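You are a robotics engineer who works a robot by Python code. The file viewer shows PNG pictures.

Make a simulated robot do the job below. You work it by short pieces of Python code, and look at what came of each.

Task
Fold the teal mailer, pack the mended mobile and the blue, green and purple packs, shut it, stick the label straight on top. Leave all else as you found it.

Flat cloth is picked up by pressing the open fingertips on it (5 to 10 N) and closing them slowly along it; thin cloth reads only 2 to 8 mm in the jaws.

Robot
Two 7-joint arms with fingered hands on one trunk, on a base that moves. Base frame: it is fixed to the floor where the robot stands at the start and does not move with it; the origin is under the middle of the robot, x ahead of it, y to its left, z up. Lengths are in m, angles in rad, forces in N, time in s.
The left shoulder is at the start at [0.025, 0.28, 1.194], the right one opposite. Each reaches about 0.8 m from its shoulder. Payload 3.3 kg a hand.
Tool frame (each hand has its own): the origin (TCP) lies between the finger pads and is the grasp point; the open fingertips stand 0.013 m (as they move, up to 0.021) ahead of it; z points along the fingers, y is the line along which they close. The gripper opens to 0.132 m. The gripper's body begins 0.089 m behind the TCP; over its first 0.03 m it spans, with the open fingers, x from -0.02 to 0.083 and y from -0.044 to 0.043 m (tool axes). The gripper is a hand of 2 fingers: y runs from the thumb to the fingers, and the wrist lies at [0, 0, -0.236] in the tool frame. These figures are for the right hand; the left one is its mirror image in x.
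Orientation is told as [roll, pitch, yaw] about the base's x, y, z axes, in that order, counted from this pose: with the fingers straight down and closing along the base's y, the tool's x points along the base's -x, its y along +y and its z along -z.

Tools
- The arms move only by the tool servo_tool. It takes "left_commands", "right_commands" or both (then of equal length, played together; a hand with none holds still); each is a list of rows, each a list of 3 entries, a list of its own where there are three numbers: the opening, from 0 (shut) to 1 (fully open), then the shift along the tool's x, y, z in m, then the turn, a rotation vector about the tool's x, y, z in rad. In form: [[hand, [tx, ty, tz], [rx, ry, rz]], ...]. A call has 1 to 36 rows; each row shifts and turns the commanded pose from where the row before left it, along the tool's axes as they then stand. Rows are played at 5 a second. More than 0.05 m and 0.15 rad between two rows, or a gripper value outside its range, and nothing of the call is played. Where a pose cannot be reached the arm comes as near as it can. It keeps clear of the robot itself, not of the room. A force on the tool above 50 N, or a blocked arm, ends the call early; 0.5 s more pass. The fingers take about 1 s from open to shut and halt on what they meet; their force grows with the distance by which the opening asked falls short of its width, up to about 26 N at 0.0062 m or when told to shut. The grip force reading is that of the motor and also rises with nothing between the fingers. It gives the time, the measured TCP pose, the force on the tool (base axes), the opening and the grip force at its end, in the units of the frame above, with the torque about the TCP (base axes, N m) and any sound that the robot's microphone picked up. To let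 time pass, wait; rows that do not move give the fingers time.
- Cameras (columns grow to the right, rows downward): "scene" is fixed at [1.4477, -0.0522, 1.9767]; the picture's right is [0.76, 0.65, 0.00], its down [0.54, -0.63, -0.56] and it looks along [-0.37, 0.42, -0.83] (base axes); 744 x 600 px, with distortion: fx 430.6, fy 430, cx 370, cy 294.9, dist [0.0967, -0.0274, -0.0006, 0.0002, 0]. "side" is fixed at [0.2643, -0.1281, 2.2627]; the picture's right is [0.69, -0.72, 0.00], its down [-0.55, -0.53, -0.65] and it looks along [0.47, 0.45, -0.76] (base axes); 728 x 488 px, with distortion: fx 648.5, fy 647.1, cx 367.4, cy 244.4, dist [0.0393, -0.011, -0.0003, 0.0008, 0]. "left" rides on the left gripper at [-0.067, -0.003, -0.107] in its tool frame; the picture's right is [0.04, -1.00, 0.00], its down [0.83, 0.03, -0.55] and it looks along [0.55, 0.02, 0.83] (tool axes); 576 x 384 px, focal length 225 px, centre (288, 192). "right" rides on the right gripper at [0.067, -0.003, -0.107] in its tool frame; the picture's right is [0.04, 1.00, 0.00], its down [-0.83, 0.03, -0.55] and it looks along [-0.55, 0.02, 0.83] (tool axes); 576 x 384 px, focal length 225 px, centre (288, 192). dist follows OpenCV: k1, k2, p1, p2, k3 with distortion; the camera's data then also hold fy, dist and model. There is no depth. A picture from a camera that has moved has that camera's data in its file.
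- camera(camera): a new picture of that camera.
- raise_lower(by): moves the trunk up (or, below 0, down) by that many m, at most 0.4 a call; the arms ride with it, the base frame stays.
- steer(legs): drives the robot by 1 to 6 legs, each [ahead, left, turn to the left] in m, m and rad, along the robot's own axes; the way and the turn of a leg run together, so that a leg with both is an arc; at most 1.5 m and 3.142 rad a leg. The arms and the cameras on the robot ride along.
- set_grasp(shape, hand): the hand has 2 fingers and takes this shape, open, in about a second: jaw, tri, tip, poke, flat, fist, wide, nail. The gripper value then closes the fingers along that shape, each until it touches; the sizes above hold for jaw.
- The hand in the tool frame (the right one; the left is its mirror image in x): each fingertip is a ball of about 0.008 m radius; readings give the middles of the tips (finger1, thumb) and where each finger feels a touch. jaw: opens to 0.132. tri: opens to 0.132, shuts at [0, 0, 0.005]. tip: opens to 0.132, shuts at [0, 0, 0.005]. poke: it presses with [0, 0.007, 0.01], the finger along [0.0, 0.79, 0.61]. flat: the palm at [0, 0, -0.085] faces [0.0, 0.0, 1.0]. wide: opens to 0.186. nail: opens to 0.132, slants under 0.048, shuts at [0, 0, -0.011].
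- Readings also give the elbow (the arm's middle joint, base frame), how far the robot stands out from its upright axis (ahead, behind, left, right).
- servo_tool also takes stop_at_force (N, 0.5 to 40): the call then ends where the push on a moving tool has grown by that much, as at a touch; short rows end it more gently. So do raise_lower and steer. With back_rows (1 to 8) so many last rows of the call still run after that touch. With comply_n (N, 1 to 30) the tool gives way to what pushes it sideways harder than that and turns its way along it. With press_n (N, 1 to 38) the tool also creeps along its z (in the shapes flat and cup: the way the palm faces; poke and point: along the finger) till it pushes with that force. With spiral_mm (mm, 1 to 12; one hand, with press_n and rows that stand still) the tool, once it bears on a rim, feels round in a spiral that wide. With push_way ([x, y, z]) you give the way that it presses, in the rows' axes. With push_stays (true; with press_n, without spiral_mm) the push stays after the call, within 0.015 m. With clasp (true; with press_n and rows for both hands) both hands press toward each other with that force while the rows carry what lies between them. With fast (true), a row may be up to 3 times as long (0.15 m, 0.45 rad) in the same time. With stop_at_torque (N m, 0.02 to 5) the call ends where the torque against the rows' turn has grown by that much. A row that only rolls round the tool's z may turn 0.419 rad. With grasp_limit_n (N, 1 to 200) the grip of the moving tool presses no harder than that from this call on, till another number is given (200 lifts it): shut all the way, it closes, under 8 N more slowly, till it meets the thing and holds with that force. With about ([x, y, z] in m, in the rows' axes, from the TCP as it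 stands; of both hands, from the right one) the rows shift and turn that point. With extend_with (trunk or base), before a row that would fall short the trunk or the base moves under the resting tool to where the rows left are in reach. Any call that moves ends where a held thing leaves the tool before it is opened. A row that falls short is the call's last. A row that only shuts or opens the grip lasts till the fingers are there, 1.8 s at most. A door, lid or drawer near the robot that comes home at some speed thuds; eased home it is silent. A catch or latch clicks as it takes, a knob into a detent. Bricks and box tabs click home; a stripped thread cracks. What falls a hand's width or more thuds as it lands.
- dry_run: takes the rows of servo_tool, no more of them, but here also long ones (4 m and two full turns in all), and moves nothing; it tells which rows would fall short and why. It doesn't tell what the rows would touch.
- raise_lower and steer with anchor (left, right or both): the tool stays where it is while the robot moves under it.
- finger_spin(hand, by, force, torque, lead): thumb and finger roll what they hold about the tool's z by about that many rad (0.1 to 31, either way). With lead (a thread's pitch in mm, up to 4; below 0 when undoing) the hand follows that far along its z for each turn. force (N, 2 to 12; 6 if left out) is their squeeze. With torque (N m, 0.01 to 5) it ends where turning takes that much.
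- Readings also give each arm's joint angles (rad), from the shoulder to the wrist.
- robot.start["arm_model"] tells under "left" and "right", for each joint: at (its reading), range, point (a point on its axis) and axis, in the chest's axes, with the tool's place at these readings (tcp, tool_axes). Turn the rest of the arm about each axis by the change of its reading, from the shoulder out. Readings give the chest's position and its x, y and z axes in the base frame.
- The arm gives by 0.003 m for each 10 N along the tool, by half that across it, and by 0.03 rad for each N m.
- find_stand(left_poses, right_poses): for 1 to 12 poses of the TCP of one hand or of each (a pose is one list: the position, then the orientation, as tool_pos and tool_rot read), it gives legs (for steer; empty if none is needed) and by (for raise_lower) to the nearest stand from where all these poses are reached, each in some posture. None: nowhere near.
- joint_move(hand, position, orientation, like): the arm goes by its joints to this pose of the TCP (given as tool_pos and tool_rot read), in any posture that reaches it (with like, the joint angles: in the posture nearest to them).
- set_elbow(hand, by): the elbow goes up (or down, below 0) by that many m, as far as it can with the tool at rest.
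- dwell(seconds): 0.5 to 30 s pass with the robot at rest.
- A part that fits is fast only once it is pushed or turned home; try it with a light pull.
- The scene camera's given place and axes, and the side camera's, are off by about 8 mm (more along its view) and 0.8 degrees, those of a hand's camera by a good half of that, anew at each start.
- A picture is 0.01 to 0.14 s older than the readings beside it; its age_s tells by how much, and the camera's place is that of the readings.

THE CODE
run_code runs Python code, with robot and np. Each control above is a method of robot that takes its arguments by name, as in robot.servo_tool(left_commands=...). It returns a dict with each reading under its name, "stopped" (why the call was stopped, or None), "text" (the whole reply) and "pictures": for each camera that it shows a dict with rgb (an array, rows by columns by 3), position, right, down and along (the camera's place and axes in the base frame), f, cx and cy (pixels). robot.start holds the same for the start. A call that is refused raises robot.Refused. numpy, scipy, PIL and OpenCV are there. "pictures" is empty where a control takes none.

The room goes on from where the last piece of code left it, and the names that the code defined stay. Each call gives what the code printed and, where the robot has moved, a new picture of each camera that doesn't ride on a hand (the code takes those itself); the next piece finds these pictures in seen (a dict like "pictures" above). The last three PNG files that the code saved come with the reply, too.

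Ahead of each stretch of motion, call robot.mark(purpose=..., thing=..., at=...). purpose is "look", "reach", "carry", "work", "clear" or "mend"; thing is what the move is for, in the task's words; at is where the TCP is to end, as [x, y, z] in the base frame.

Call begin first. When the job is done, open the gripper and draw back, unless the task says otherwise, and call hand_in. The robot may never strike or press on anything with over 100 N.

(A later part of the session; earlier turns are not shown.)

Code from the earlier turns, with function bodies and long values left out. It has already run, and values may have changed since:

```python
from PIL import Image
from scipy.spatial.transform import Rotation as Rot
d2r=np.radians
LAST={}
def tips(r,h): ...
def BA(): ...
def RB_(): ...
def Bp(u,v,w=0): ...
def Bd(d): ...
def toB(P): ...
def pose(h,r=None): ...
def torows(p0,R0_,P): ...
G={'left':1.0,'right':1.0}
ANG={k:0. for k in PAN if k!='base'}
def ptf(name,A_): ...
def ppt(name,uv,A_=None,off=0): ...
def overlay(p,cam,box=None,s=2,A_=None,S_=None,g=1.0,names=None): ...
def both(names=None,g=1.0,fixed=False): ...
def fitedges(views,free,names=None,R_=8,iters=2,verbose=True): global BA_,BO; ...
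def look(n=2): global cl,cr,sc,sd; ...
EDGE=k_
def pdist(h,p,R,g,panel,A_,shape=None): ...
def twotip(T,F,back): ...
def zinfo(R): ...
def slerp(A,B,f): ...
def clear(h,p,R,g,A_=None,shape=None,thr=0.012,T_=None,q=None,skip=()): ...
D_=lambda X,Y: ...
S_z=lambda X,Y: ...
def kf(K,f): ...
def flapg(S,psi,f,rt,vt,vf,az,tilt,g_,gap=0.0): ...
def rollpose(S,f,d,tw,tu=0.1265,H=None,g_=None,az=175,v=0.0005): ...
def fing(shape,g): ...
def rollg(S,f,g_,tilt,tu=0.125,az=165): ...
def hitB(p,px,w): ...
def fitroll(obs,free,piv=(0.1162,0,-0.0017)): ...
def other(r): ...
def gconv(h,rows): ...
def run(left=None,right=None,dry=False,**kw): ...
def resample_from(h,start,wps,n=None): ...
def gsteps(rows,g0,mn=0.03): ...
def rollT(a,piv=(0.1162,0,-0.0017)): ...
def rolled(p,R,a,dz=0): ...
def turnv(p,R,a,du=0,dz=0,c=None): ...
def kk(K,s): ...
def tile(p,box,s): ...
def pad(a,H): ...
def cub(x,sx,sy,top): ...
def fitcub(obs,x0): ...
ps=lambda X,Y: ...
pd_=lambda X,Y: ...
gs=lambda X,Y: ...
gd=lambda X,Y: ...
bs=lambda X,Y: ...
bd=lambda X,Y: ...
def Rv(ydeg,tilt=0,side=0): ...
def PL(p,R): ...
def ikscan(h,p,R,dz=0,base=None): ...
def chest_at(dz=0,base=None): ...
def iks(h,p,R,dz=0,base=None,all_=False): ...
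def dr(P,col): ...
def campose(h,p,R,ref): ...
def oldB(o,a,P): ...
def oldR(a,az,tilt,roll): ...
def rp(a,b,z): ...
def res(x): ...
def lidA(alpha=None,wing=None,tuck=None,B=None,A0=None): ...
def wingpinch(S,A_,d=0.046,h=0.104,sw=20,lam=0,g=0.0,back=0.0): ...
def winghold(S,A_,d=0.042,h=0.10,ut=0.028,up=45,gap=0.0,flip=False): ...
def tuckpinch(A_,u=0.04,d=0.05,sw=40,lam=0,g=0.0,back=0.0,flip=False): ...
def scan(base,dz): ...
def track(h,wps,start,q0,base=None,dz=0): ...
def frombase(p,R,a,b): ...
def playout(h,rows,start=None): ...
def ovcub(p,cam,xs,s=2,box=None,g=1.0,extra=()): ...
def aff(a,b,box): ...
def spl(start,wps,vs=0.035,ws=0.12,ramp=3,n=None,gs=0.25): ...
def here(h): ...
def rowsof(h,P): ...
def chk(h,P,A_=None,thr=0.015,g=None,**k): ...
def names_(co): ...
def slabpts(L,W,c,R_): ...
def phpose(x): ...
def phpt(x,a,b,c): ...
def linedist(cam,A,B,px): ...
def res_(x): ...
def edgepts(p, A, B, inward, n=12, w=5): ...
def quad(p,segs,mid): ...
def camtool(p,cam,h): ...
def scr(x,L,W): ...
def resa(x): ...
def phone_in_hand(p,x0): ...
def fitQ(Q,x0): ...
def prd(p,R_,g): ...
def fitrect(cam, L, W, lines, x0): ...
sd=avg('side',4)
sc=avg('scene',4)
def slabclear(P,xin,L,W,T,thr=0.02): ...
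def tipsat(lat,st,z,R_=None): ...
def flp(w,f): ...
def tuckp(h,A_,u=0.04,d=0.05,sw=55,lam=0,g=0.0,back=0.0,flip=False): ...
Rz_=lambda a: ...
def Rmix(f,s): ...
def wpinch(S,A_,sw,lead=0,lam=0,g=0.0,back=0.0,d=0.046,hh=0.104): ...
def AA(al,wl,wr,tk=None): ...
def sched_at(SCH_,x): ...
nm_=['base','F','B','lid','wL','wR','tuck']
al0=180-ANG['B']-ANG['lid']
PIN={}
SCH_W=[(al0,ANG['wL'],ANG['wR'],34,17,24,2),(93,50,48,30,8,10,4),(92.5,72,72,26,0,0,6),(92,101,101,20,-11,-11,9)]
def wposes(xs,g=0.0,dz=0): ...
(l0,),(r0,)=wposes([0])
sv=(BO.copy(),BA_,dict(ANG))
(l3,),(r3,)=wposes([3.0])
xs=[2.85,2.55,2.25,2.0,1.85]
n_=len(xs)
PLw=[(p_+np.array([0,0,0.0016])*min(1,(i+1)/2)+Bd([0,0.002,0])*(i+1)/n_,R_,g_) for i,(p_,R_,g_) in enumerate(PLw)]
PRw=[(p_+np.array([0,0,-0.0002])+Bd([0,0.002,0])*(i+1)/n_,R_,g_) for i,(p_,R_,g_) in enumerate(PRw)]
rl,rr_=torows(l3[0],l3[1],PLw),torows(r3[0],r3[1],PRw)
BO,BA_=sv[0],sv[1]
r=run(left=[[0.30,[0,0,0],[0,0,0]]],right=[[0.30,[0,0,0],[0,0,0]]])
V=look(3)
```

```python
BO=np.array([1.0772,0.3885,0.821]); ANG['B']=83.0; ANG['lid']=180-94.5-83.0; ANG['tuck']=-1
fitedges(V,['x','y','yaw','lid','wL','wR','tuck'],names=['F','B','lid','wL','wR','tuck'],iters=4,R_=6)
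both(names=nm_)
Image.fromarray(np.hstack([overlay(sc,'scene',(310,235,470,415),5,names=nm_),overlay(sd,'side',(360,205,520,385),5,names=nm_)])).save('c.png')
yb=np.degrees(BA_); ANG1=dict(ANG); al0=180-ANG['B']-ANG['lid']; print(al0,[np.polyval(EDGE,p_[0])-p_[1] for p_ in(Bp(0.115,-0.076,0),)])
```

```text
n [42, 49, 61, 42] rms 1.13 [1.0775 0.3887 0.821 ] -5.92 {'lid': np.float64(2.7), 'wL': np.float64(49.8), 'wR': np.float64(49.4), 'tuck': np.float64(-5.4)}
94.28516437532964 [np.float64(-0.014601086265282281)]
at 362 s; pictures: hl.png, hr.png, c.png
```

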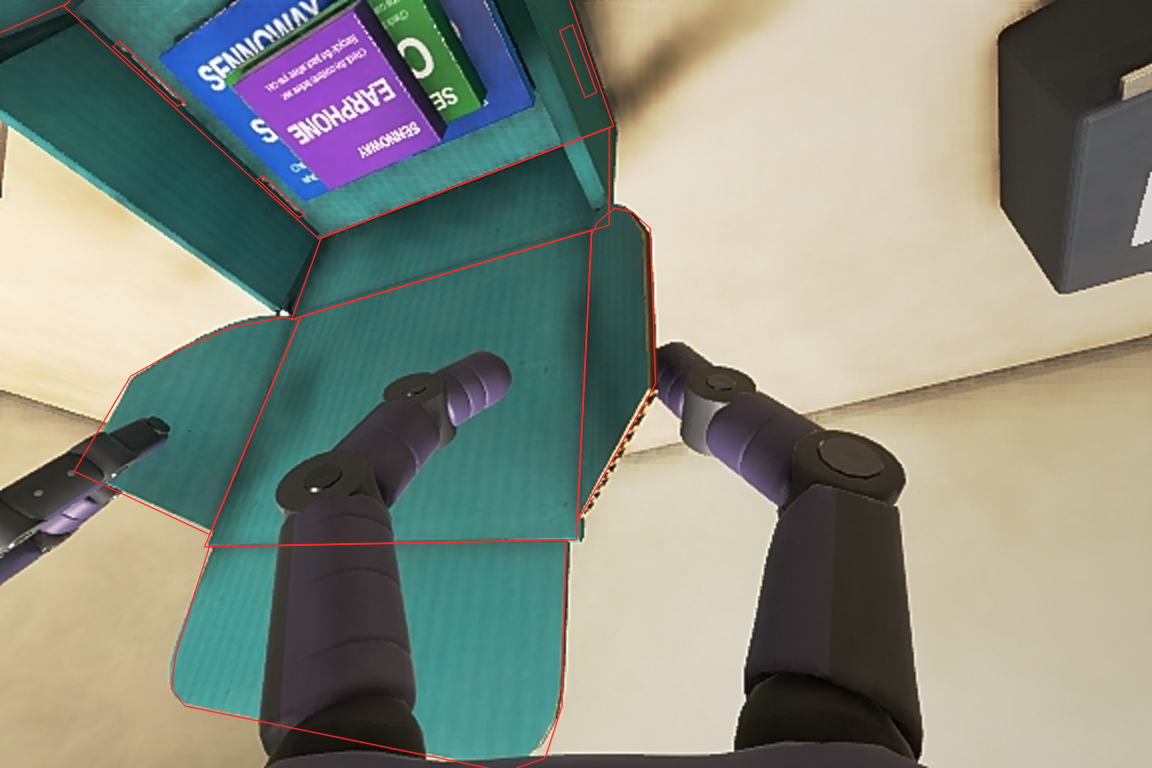

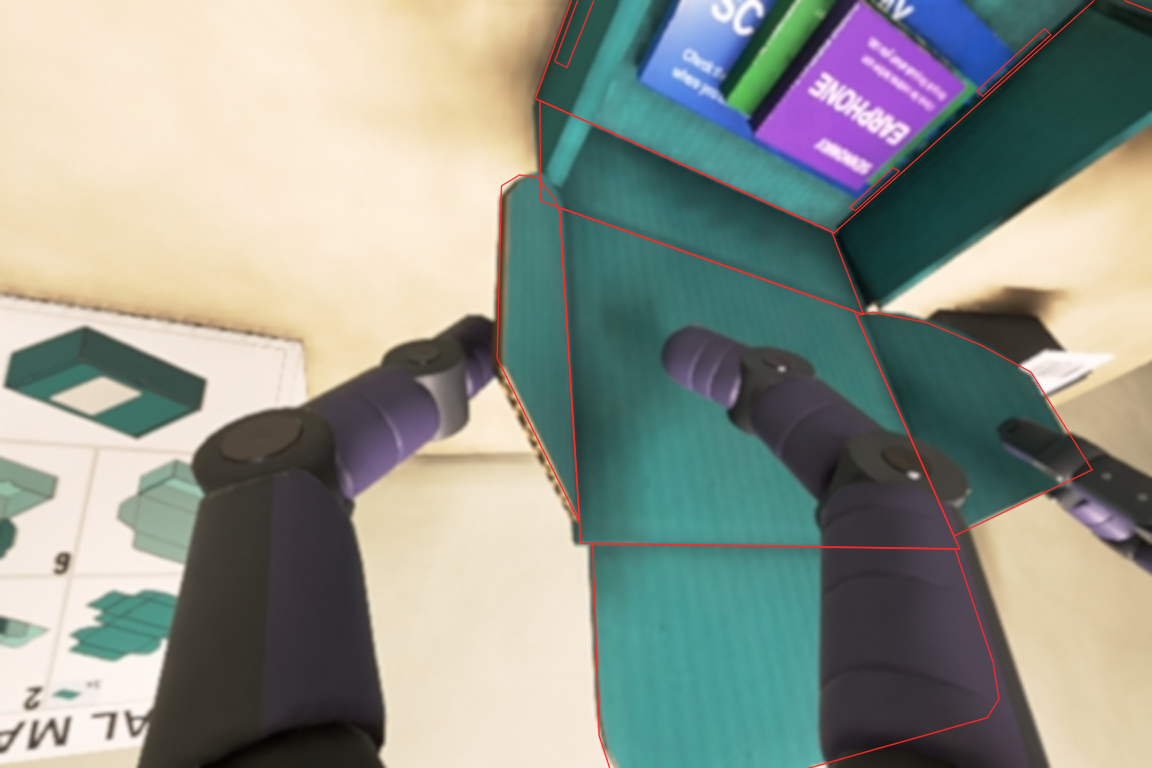

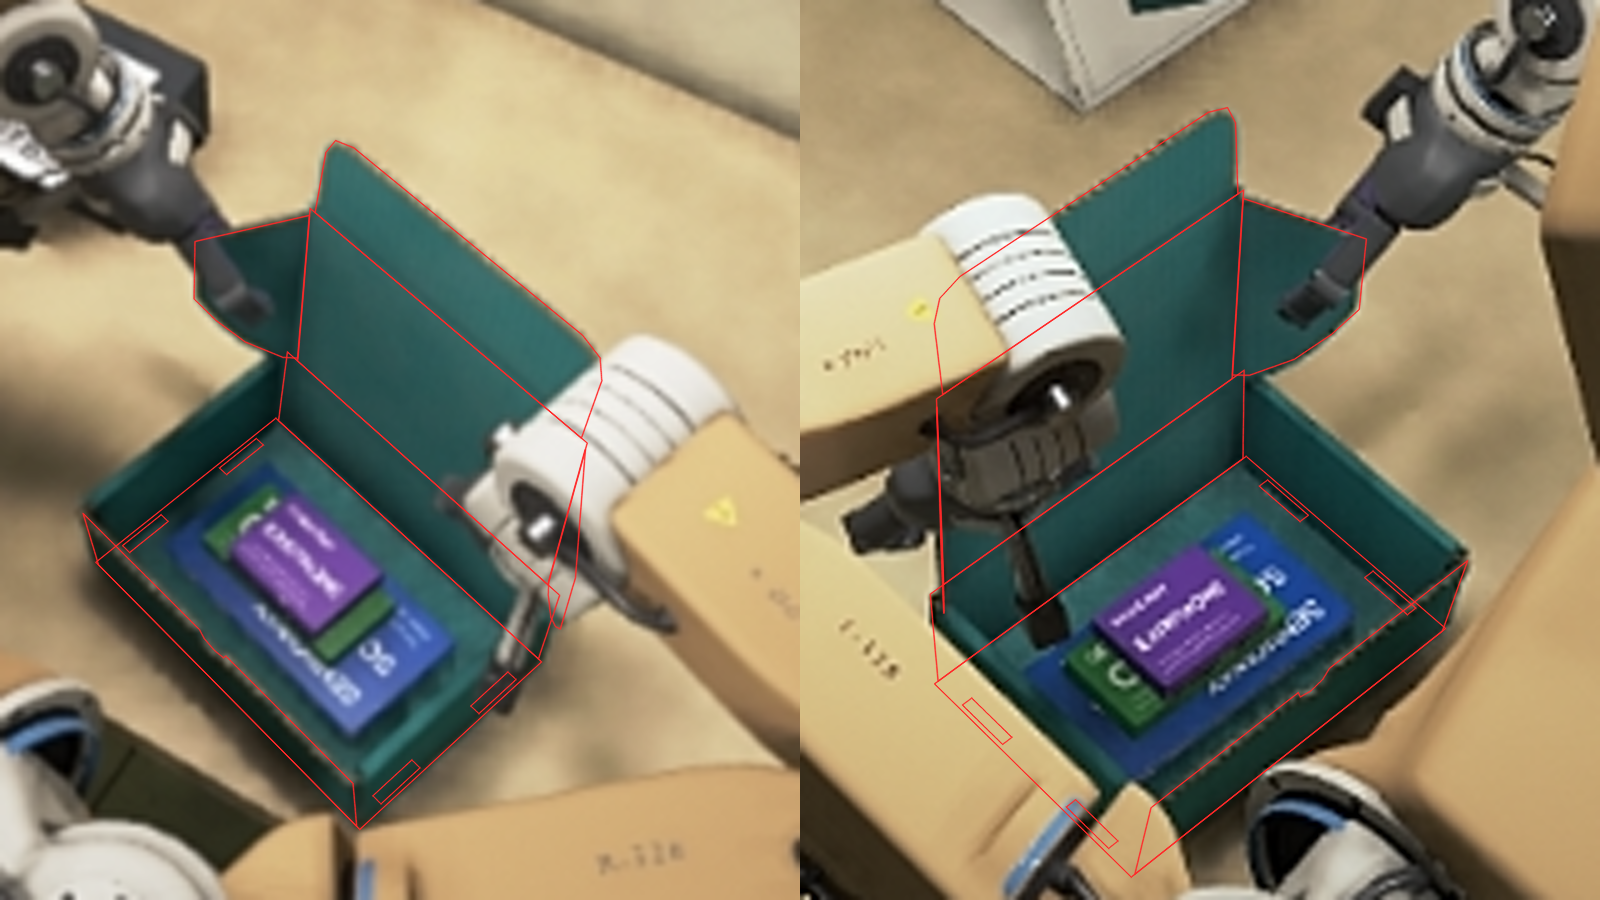

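```python
ANG1['tuck']=-2; ANG.update(ANG1)
def tpinch(A_,sw,lead=0,lam=0,g=0.0,back=0.0,u=0.055,d=0.047):
    Rw,_=ptf('tuck',A_); eu,ed,n=Rw[:,0],Rw[:,1],Rw[:,2]
    ed,n=ed*np.cos(d2r(lead))+n*np.sin(d2r(lead)),n*np.cos(d2r(lead))-ed*np.sin(d2r(lead))
    b=ed*np.cos(d2r(sw))+eu*np.sin(d2r(sw)); y=n*np.cos(d2r(lam))+b*np.sin(d2r(lam)); b=b*np.cos(d2r(lam))-n*np.sin(d2r(lam)); y=-y
    R_=RB_()@np.c_[np.cross(y,-b),y,-b]; c=Bp(*ppt('tuck',(u,0.289+d),A_,-0.00085)[0])
    return c-R_[:,2]*(0.004+back),R_,g
SCH_T=[(al0,-2,52,11),(al0+0.5,6,52,26),(al0+0.5,20,52,24),(al0,45,52,8),(al0-1,80,52,-8),(al0-2,120,50,-18)]
WT=[]
for al,tk,sw,ld in SCH_T:
    A_=AA(al,44,44,tk); w=tpinch(A_,sw,ld); WT.append(w); print(tk,toB(w[0]).round(3),zinfo(w[1]),iks('right',w[0],w[1]),clear('right',w[0],w[1],0.03,A_,thr=0.02,skip=('tuck',)),pdist('right',w[0],w[1],0.02,'tuck',A_))
def whold(S,A_,d,up,gapL=0.0,gapW=0.0,hw=0.102,hl=0.120,D=0.0724,back=0.0):
    sg=1 if S=='R' else -1; Rl_,tl_=ptf('lid',A_)
    T_=ppt('w'+S,(sg*(0.103+d),0.145+hw),A_,-0.0105-gapW)[0]; Tl=(T_-tl_)@Rl_
    ds=Tl[2]+0.0105+gapL; dx=np.sqrt(D*D-ds*ds-(hl-hw)**2)
    F_=tl_+Rl_@np.array([Tl[0]-sg*dx,0.145+hl,-0.0105-gapL])
    y=(F_-T_)/np.linalg.norm(F_-T_); o=np.cross(Rl_[:,1],y); o/=np.linalg.norm(o); o*=-np.sign(o@Rl_[:,2]); e_=np.cross(y,o); e_*=np.sign(e_@Rl_[:,1])
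    p_,R_,g_=twotip(T_,F_,o*np.cos(d2r(up))+e_*np.sin(d2r(up))); return p_-R_[:,2]*back,R_,g_
for S,h in(('L','left'),('R','right')):
    for al,th,d,up in((92,44,0.052,58),(91,65,0.044,54),(89,94,0.042,48),(70,95,0.042,40),(50,95,0.042,30),(35,95,0.042,22)):
        A_=AA(al,th,th,52); w=whold(S,A_,d,up); Fl=(toB(w[0]+w[1]@np.array([0,0.0362,0.005])))
        print(h,al,th,toB(w[0]).round(3),'fu %.3f'%Fl[0],round(w[2],2),zinfo(w[1]),iks(h,w[0],w[1]),clear(h,w[0],w[1],w[2],A_,thr=0.008))
```

```text
-2 [0.058 0.099 0.263] az 176 tilt 52 ('m0.44', [1.38, 0.87, -1.23, 1.76, -1.0, 0.4, 2.56]) {} (np.float64(-0.0003278948061429133), 'ttip')
6 [0.058 0.093 0.263] az 160 tilt 56 ('m0.46', [0.98, 0.93, -0.8, 2.05, -1.0, 0.05, 2.31]) {} (np.float64(-0.0012937306923145701), 'ttip')
20 [0.058 0.082 0.261] az 153 tilt 61 ('m0.31', [0.67, 0.89, -0.49, 2.21, -1.03, -0.12, 2.11]) {} (np.float64(-0.0011293956876946513), 'ttip')
45 [0.058 0.062 0.252] az 149 tilt 66 ('m0.18', [0.39, 0.88, -0.33, 2.33, -0.93, -0.23, 1.89]) {} (np.float64(-0.000211251081620489), 'ttip')
80 [0.058 0.043 0.227] az 143 tilt 77 ('m0.17', [-0.11, 0.55, 0.02, 2.34, -0.88, -0.23, 1.14]) {} (np.float64(-0.0002112510816204942), 'ftip')
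120 [0.058 0.044 0.193] az 140 tilt 96 ('m0.52', [-0.29, 0.2, 0.14, 2.0, -0.88, 0.2, 0.13]) {} (np.float64(-0.0007092573051483923), 'ftip')
left 92 44 [-0.121  0.079  0.186] fu -0.089 0.42 az -36 tilt 35 ('m0.50', [1.74, 0.11, -2.04, 1.05, -0.96, 0.95, 1.64]) {'ftip-lid': 0, 'f0-lid': 3, 'f1-lid': 8, 'ftip-wL': 7, 'f0-wL': 8, 'ttip-wL': 0, 't0-wL': 4}
left 91 65 [-0.107  0.074  0.186] fu -0.078 0.42 az -31 tilt 38 ('m0.55', [1.7, 0.19, -1.94, 1.15, -0.92, 0.84, 1.8]) {'ftip-lid': 0, 'f0-lid': 3, 'f1-lid': 8, 'ttip-wL': 0, 't0-wL': 5}
left 89 94 [-0.091  0.066  0.185] fu -0.065 0.42 az -24 tilt 43 ('m0.56', [1.6, 0.29, -1.77, 1.28, -0.91, 0.7, 1.91]) {'ftip-lid': 0, 'f0-lid': 3, 'ttip-wL': 0, 't0-wL': 5}
left 70 95 [-0.09   0.03   0.173] fu -0.064 0.42 az -11 tilt 44 ('m0.52', [1.37, 0.51, -1.48, 1.69, -0.95, 0.28, 1.78]) {'ftip-lid': 0, 'f0-lid': 3, 'ttip-wL': 0, 't0-wL': 5}
left 50 95 [-0.091 -0.001  0.148] fu -0.064 0.42 az -3 tilt 47 ('m0.55', [1.12, 0.61, -1.33, 1.91, -0.91, 0.03, 1.5]) {'ftip-lid': 0, 'f0-lid': 4, 'ttip-wL': 0, 't0-wL': 5}
left 35 95 [-0.091 -0.017  0.124] fu -0.064 0.42 az 0 tilt 49 ('m0.55', [0.95, 0.65, -1.25, 1.96, -0.87, -0.07, 1.21]) {'ftip-lid': 0, 'f0-lid': 4, 'ttip-wL': 0, 't0-wL': 6}
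right 92 44 [0.121 0.079 0.186] fu 0.089 0.42 az -143 tilt 35 ('m0.43', [1.82, 0.47, -2.14, 1.24, -1.03, 0.96, 1.44]) {'ftip-lid': 0, 'f0-lid': 3, 'f1-lid': 8, 'ftip-wR': 7, 'f0-wR': 8, 'ttip-wR': 0, 't0-wR': 4}
right 91 65 [0.107 0.074 0.186] fu 0.078 0.42 az -148 tilt 38 ('m0.49', [1.78, 0.55, -2.05, 1.33, -0.98, 0.89, 1.6]) {'ftip-lid': 0, 'f0-lid': 3, 'f1-lid': 8, 'ttip-wR': 0, 't0-wR': 5}
right 89 94 [0.091 0.066 0.185] fu 0.065 0.42 az -155 tilt 43 ('m0.52', [1.68, 0.66, -1.89, 1.44, -0.94, 0.79, 1.74]) {'ftip-lid': 0, 'f0-lid': 3, 'ttip-wR': 0, 't0-wR': 5}
right 70 95 [0.09  0.03  0.173] fu 0.064 0.42 az -168 tilt 44 ('m0.57', [1.48, 0.91, -1.64, 1.82, -0.9, 0.47, 1.63]) {'ftip-lid': 0, 'f0-lid': 3, 'ttip-wR': 0, 't0-wR': 5}
right 50 95 [ 0.091 -0.001  0.148] fu 0.064 0.42 az -176 tilt 47 ('m0.52', [1.06, 1.04, -1.26, 2.0, -0.92, 0.27, 1.32]) {'ftip-lid': 0, 'f0-lid': 4, 'ttip-wR': 0, 't0-wR': 5}
right 35 95 [ 0.091 -0.017  0.124] fu 0.064 0.42 az -179 tilt 49 ('m0.48', [0.84, 1.08, -1.14, 2.04, -0.86, 0.19, 1.04]) {'ftip-lid': 0, 'f0-lid': 4, 'ttip-wR': 0, 't0-wR': 6}
at 362 s; pictures: none, as the robot has not moved
```

```python
def tpinchL(A_,sw,lead=0,g=0.0,back=0.0,u=0.055,d=0.047): return tpinch(A_,-sw,lead,0,g,back,-u,d)
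SCH_T=[(al0,-2,60,11),(al0+0.5,6,60,26),(al0+0.5,20,60,24),(al0,45,59,8),(al0-1,80,56,-8),(al0-2,118,52,-17)]
WT=[]
for al,tk,sw,ld in SCH_T:
    A_=AA(al,44,44,tk); w=tpinchL(A_,sw,ld); WT.append(w); print(tk,toB(w[0]).round(3),zinfo(w[1]),iks('left',w[0],w[1]),clear('left',w[0],w[1],0.03,A_,thr=0.022,skip=('tuck',)))
A44=AA(al0,44,44,-2)
preT=tpinchL(A44,60,11,g=0.30,back=0.06)
pl0,Rl0=pose('left'); pr0,Rr0=pose('right')
wL_=[(pl0-Rl0[:,2]*0.042+Bd([-0.007,0.004,0]),Rl0,0.30),(Bp(-0.155,0.07,0.272),slerp(Rl0,preT[1],0.5),0.30),preT]
PLw=spl(here('left'),wL_,vs=0.022,ws=0.13,ramp=2); print(len(PLw)); chk('left',PLw,A44,thr=0.012)
preH=whold('R',A44,0.052,58,0.003,0.003,back=0.036); print(toB(preH[0]))
wR_=[(pr0-Rr0[:,2]*0.042+Bd([0.007,0.004,0]),Rr0,0.30),(Bp(0.158,0.075,0.237),slerp(Rr0,preH[1],0.5),0.42),preH]
PRw=spl(here('right'),wR_,vs=0.022,ws=0.13,ramp=2,n=len(PLw)); print(len(PRw)); chk('right',PRw,A44,thr=0.014)
track('left',wL_+WT,pose('left'),LAST['left_joint angles']); track('right',wR_,pose('right'),LAST['right_joint angles'])
run(left=rowsof('left',PLw+WT),right=rowsof('right',PRw),dry=True)
```

```text
-2 [-0.058  0.099  0.263] az 2 tilt 60 ('m0.47', [1.2, 0.48, -1.05, 1.6, -0.99, 0.2, 2.53]) {}
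6 [-0.058  0.094  0.263] az 14 tilt 63 ('m0.63', [1.09, 0.58, -1.07, 1.88, -0.79, -0.06, 2.28]) {}
20 [-0.058  0.082  0.261] az 20 tilt 67 ('m0.52', [0.8, 0.5, -0.74, 2.0, -0.94, -0.27, 1.99]) {}
45 [-0.058  0.062  0.252] az 24 tilt 70 ('m0.39', [0.57, 0.44, -0.6, 2.12, -0.95, -0.41, 1.74]) {}
80 [-0.058  0.043  0.227] az 32 tilt 78 ('m0.33', [0.09, 0.2, -0.33, 2.18, -0.87, -0.5, 0.94]) {}
118 [-0.058  0.043  0.194] az 37 tilt 95 ('m0.59', [0.5, 0.59, -1.53, 1.92, 0.56, -0.0, 0.43]) {}
20
0 [-0.124  0.049  0.192] {'ttip-wL': -1, 't0-wL': 0, 't1-wL': 7}
1 [-0.133  0.043  0.211] {'ttip-wL': 8}
[0.1404 0.0999 0.2143]
20
0 [0.123 0.049 0.188] {'ttip-wR': -1, 't0-wR': 0, 't1-wR': 4}
1 [0.128 0.045 0.2  ] {'ttip-wR': -1, 't0-wR': 4}
2 [0.133 0.042 0.212] {'ttip-wR': 9}
13 [0.156 0.084 0.235] {'ftip-tuck': 13, 'f0-tuck': 13, 'f1-tuck': 14}
14 [0.154 0.087 0.232] {'ftip-tuck': 11, 'f0-tuck': 12, 'f1-tuck': 13}
15 [0.152 0.09  0.23 ] {'ftip-tuck': 10, 'f0-tuck': 12}
16 [0.15  0.093 0.226] {'ftip-tuck': 11, 'f0-tuck': 13}
17 [0.147 0.096 0.222] {'ftip-tuck': 12}
maxerr 0.0 minmargin 0.31 end [0.41, 0.58, -1.39, 1.92, 0.45, 0.01, 0.39] maxstep 0.2
maxerr 0.0 minmargin 0.13 end [1.88, 0.35, -2.34, 1.03, -1.04, 1.22, 1.35] maxstep 0.12
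DRY 26 every row is in reach
left fingertips at the last pose, as now bent (base frame): [[1.028, 0.436, 1.042], [1.028, 0.444, 0.987]]
right fingertips at the last pose, as now bent (base frame): [[1.204, 0.49, 1.037], [1.245, 0.453, 1.026]]
at 362 s; pictures: scene, side
```

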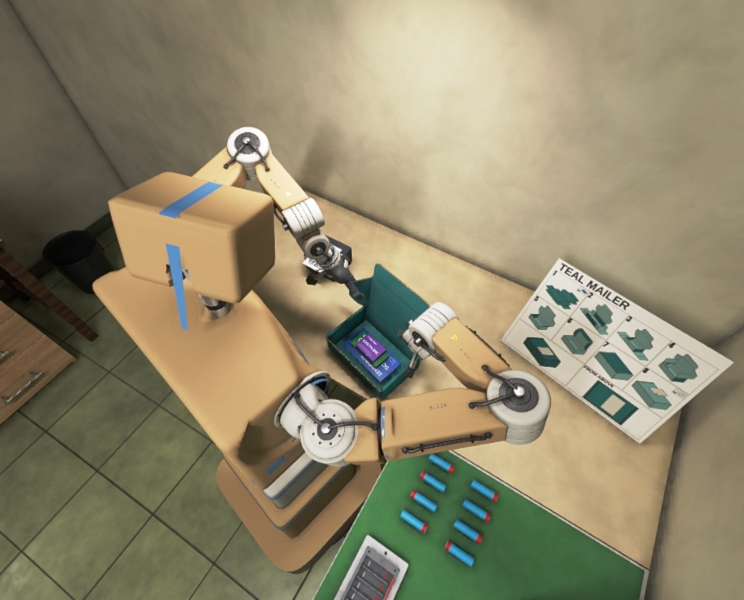

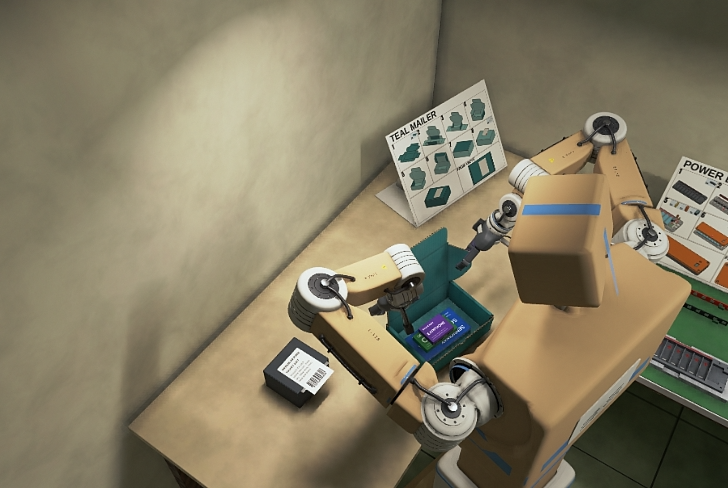

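```python
wL_=[(pl0-Rl0[:,2]*0.016+Bd([-0.007,0.005,0]),Rl0,0.30),(pl0-Rl0[:,2]*0.045+Bd([-0.011,0.008,0]),slerp(Rl0,preT[1],0.08),0.30),(Bp(-0.155,0.07,0.272),slerp(Rl0,preT[1],0.55),0.30),preT]
preH=whold('R',A44,0.052,58,0.004,0.004,back=0.038); preH=(preH[0]+Bd([0.004,0.002,0]),preH[1],preH[2])
wR_=[(pr0-Rr0[:,2]*0.016+Bd([0.007,0.005,0]),Rr0,0.30),(pr0-Rr0[:,2]*0.045+Bd([0.011,0.008,0]),slerp(Rr0,preH[1],0.08),0.30),(Bp(0.168,0.08,0.237),slerp(Rr0,preH[1],0.6),0.42),preH]
PLw=spl(here('left'),wL_,vs=0.022,ws=0.135,ramp=2); PRw=spl(here('right'),wR_,vs=0.022,ws=0.135,ramp=2,n=len(PLw)); print(len(PLw),len(PRw))
chk('left',PLw,A44,thr=0.010); chk('right',PRw,A44,thr=0.012)
rl,rr_=rowsof('left',PLw),gsteps(rowsof('right',PRw),G['right'])
rr=run(left=rl,right=rr_,dry=True)
if 'every row' in rr['text']:
    robot.mark(purpose="reach", thing="teal mailer's tuck flap", at=[float(x) for x in WT[0][0]])
    r=run(left=rl,right=rr_); print(other(r))
    ANG.update(A44); V=look(3); fitedges(V,['lid','wL','wR','tuck'],names=['lid','wL','wR','tuck'],iters=3,R_=8)
    both(names=nm_); Image.fromarray(np.hstack([overlay(sc,'scene',(310,235,470,415),5,names=nm_),overlay(sd,'side',(360,205,520,385),5,names=nm_)])).save('c.png')
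```

```text
18 18
0 [-0.127  0.052  0.192] {'ttip-wL': 3, 't0-wL': 4, 't1-wL': 10}
0 [0.125 0.051 0.187] {'ttip-wR': 2, 't0-wR': 4, 't1-wR': 7}
1 [0.133 0.05  0.199] {'ttip-wR': 6, 't0-wR': 9}
DRY 18 every row is in reach
left fingertips at the last pose, as now bent (base frame): [[0.985, 0.523, 1.112], [0.979, 0.468, 1.108]]
right fingertips at the last pose, as now bent (base frame): [[1.21, 0.493, 1.039], [1.251, 0.457, 1.027]]
t 366.5 stopped: None {"left joints allow a turn about the tool's z of": [6.109, -0.349], "right joints allow a turn about the tool's z of": [2.094, -4.712]}
  left tcpB [-0.1102  0.0965  0.2914] zB [ 0.87  0.04 -0.5 ] F_B [ 0.2  0.1 -0.4] gap 0.0401 gf 0.0 tipsB [[-0.1053, 0.1245, 0.2914], [-0.1061, 0.0689, 0.2862]] q [1.4, 0.68, -1.28, 1.72, -0.82, 0.38, 2.67]
  right tcpB [0.1438 0.1033 0.2181] zB [-0.48 -0.38 -0.79] F_B [ 0.2  0.2 -0.2] gap 0.055 gf 0.0 tipsB [[0.1138, 0.1208, 0.2219], [0.1698, 0.0811, 0.2071]] q [1.86, 0.33, -2.3, 0.94, -1.22, 1.24, 1.18]
[]
n [74, 78, 65, 31] rms 1.22 [1.0775 0.3887 0.821 ] -5.92 {'lid': np.float64(1.4), 'wL': np.float64(49.9), 'wR': np.float64(48.4), 'tuck': np.float64(1.1)}
at 367 s; pictures: scene, side, hl.png, hr.png, c.png
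```

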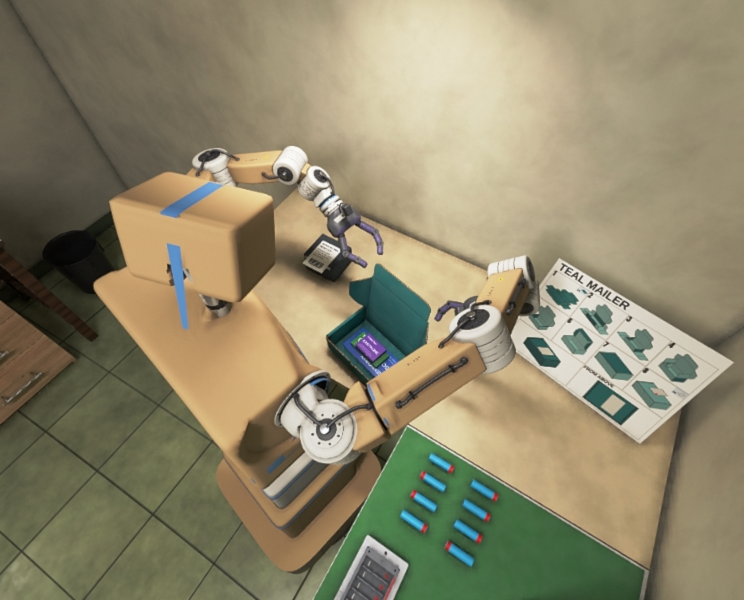

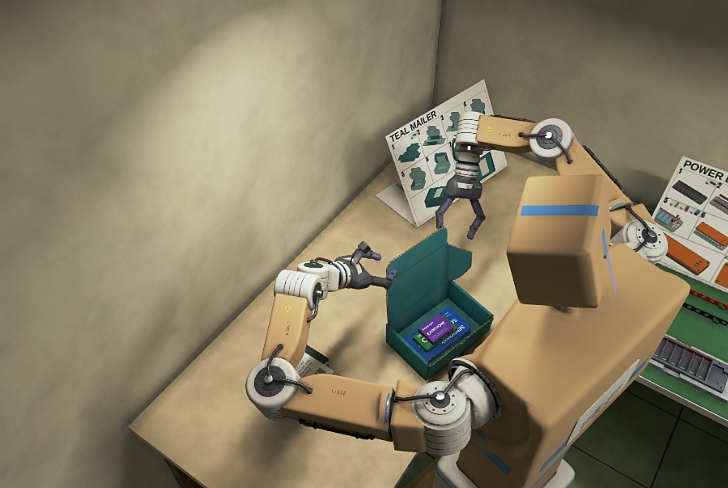

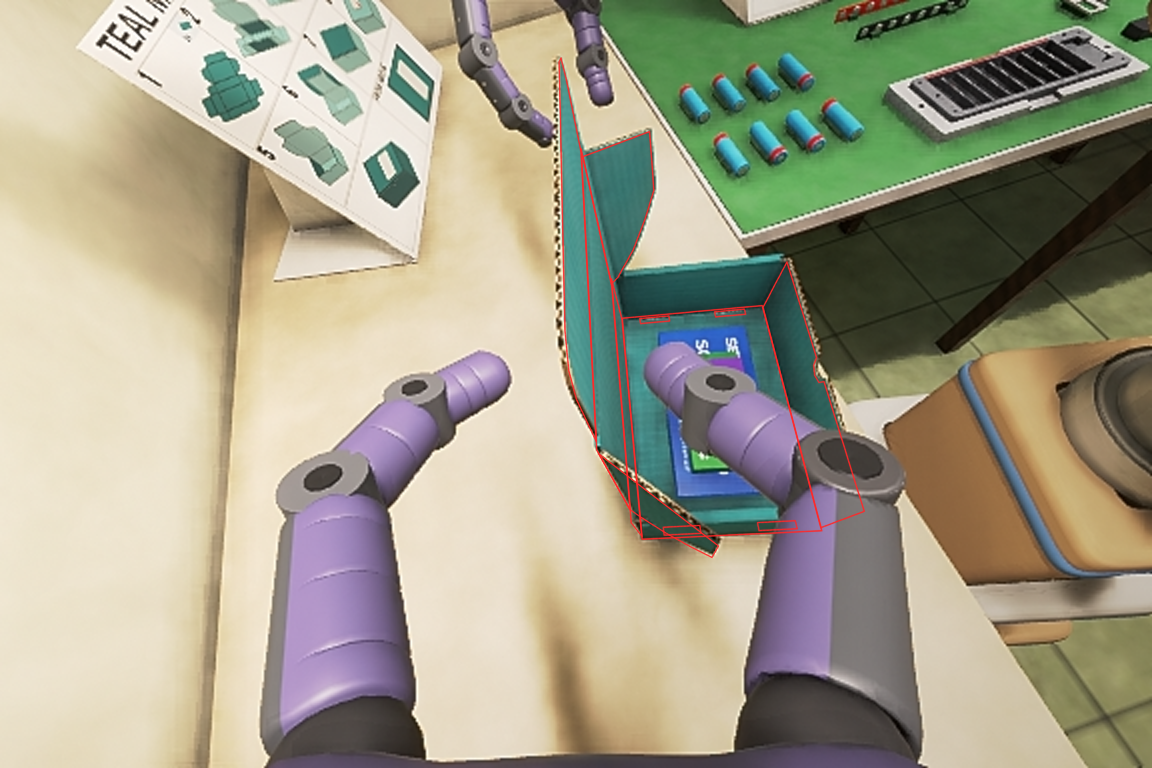

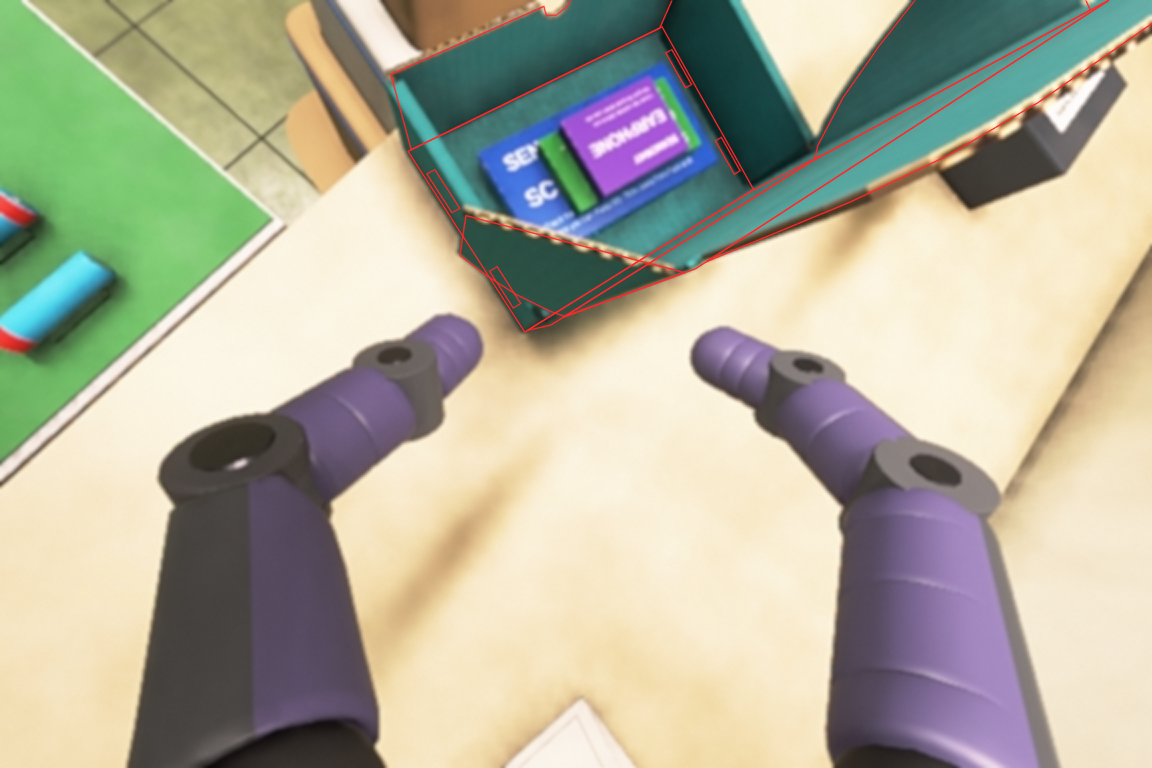

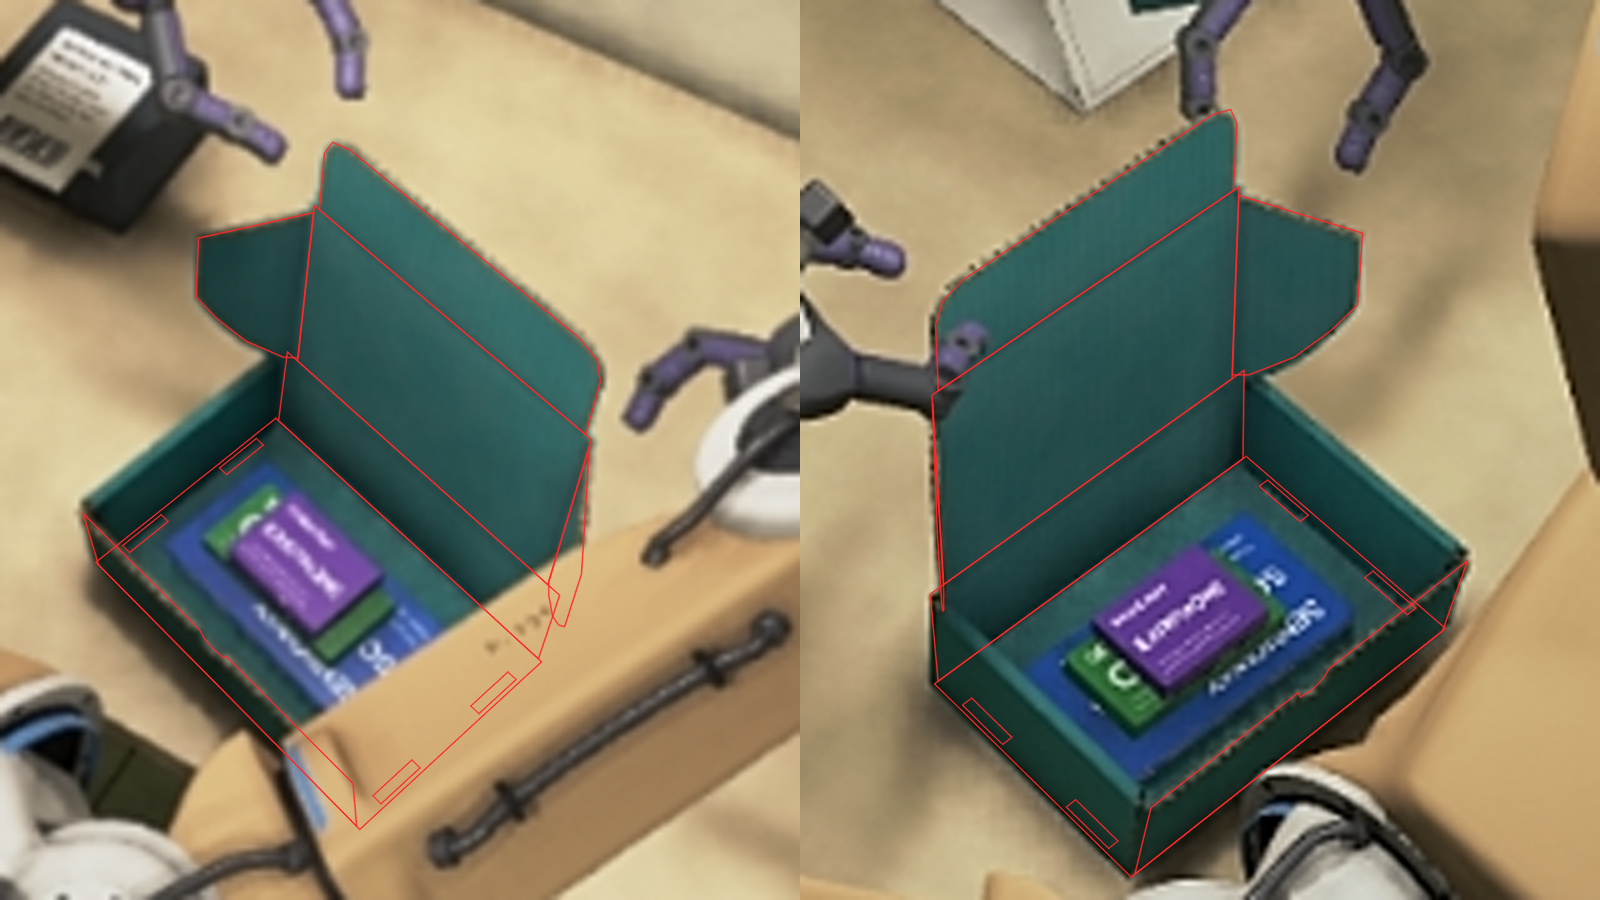

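```python
ANG1=dict(ANG); al0=180-ANG['B']-ANG['lid']
SCH_T=[(al0,1,60,10),(94,7,60,26),(92.5,20,60,24),(91,45,59,8),(90,80,56,-8),(90,118,52,-17)]
def tposes(xs,g=0.0,**k):
    out=[]
    for x_ in xs:
        s=sched_at(SCH_T,x_); out.append(tpinchL(AA(s[0],50,49,s[1]),s[2],s[3],g,**k))
    return out
t0=tposes([0],0.30)[0]
PLw=spl(here('left'),[t0],vs=0.02,ramp=2); chk('left',PLw,ANG1,thr=0.010)
r=run(left=rowsof('left',PLw)+[[0.0,[0,0,0],[0,0,0]]],grasp_limit_n=18); print(r['left_fingertips'],r['left_force'])
m_=toB(tips(LAST,'left').mean(0)); Rp_,tp=ptf('tuck',ANG); Lc=(m_-tp)@Rp_; print(Lc.round(4))
if r.get('left_touch') and all(r['left_touch']):
    robot.mark(purpose="work", thing="teal mailer's tuck flap", at=[float(x) for x in tposes([5])[0][0]])
    PLw=tposes([0.3,0.65,1.0,1.5,2.0,2.35,2.7,3.0]); rl=torows(t0[0],t0[1],PLw); print(np.round([np.linalg.norm(x[2]) for x in rl],2))
    r=run(left=rl); print(r['left_torque'],other(r))
    ANG.update(AA(91,50,49,45))
V=look(3); both(names=nm_); Image.fromarray(np.hstack([overlay(sc,'scene',(310,235,470,415),5,names=nm_),overlay(sd,'side',(360,205,520,385),5,names=nm_)])).save('c.png')
```

```text
t 369.6 stopped: None {'left_touch': [[-0.0008, 0.0016, 0.0057], [0.0015, -0.001, 0.0043]], "left joints allow a turn about the tool's z of": [6.109, -0.524]}
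  left tcpB [-0.0597  0.1018  0.2602] zB [ 0.86  0.05 -0.5 ] F_B [-0.  -0.5  0.1] gap 0.0 gf 18.0 tipsB [[-0.0555, 0.1088, 0.2583], [-0.056, 0.0953, 0.2579]] q [1.36, 0.54, -1.34, 1.66, -0.74, 0.27, 2.65]
[[0.0001, 0.0068, 0.0049], [-0.0004, -0.0067, 0.004]] [-0.1, -0.5, 0.1]
[-0.0557  0.3336 -0.002 ]
[0.12 0.14 0.14 0.11 0.11 0.06 0.06 0.06]
t 371.6 stopped: None {'left_touch': [[-0.0021, 0.0051, 0.0038], [0.0023, -0.0005, 0.0048]], "left joints allow a turn about the tool's z of": [4.887, -1.222]}
  left tcpB [-0.0593  0.0512  0.2542] zB [ 0.85  0.41 -0.32] F_B [ 0.3 -1.2  8.3] gap 0.0 gf 18.1 tipsB [[-0.0536, 0.0598, 0.2598], [-0.0565, 0.0497, 0.2503]] q [1.07, 0.73, -1.42, 2.22, -0.25, -0.42, 1.84]
[-0.1, -0.07, 0.03] []
at 372 s; pictures: scene, side, hl.png, hr.png, c.png
```

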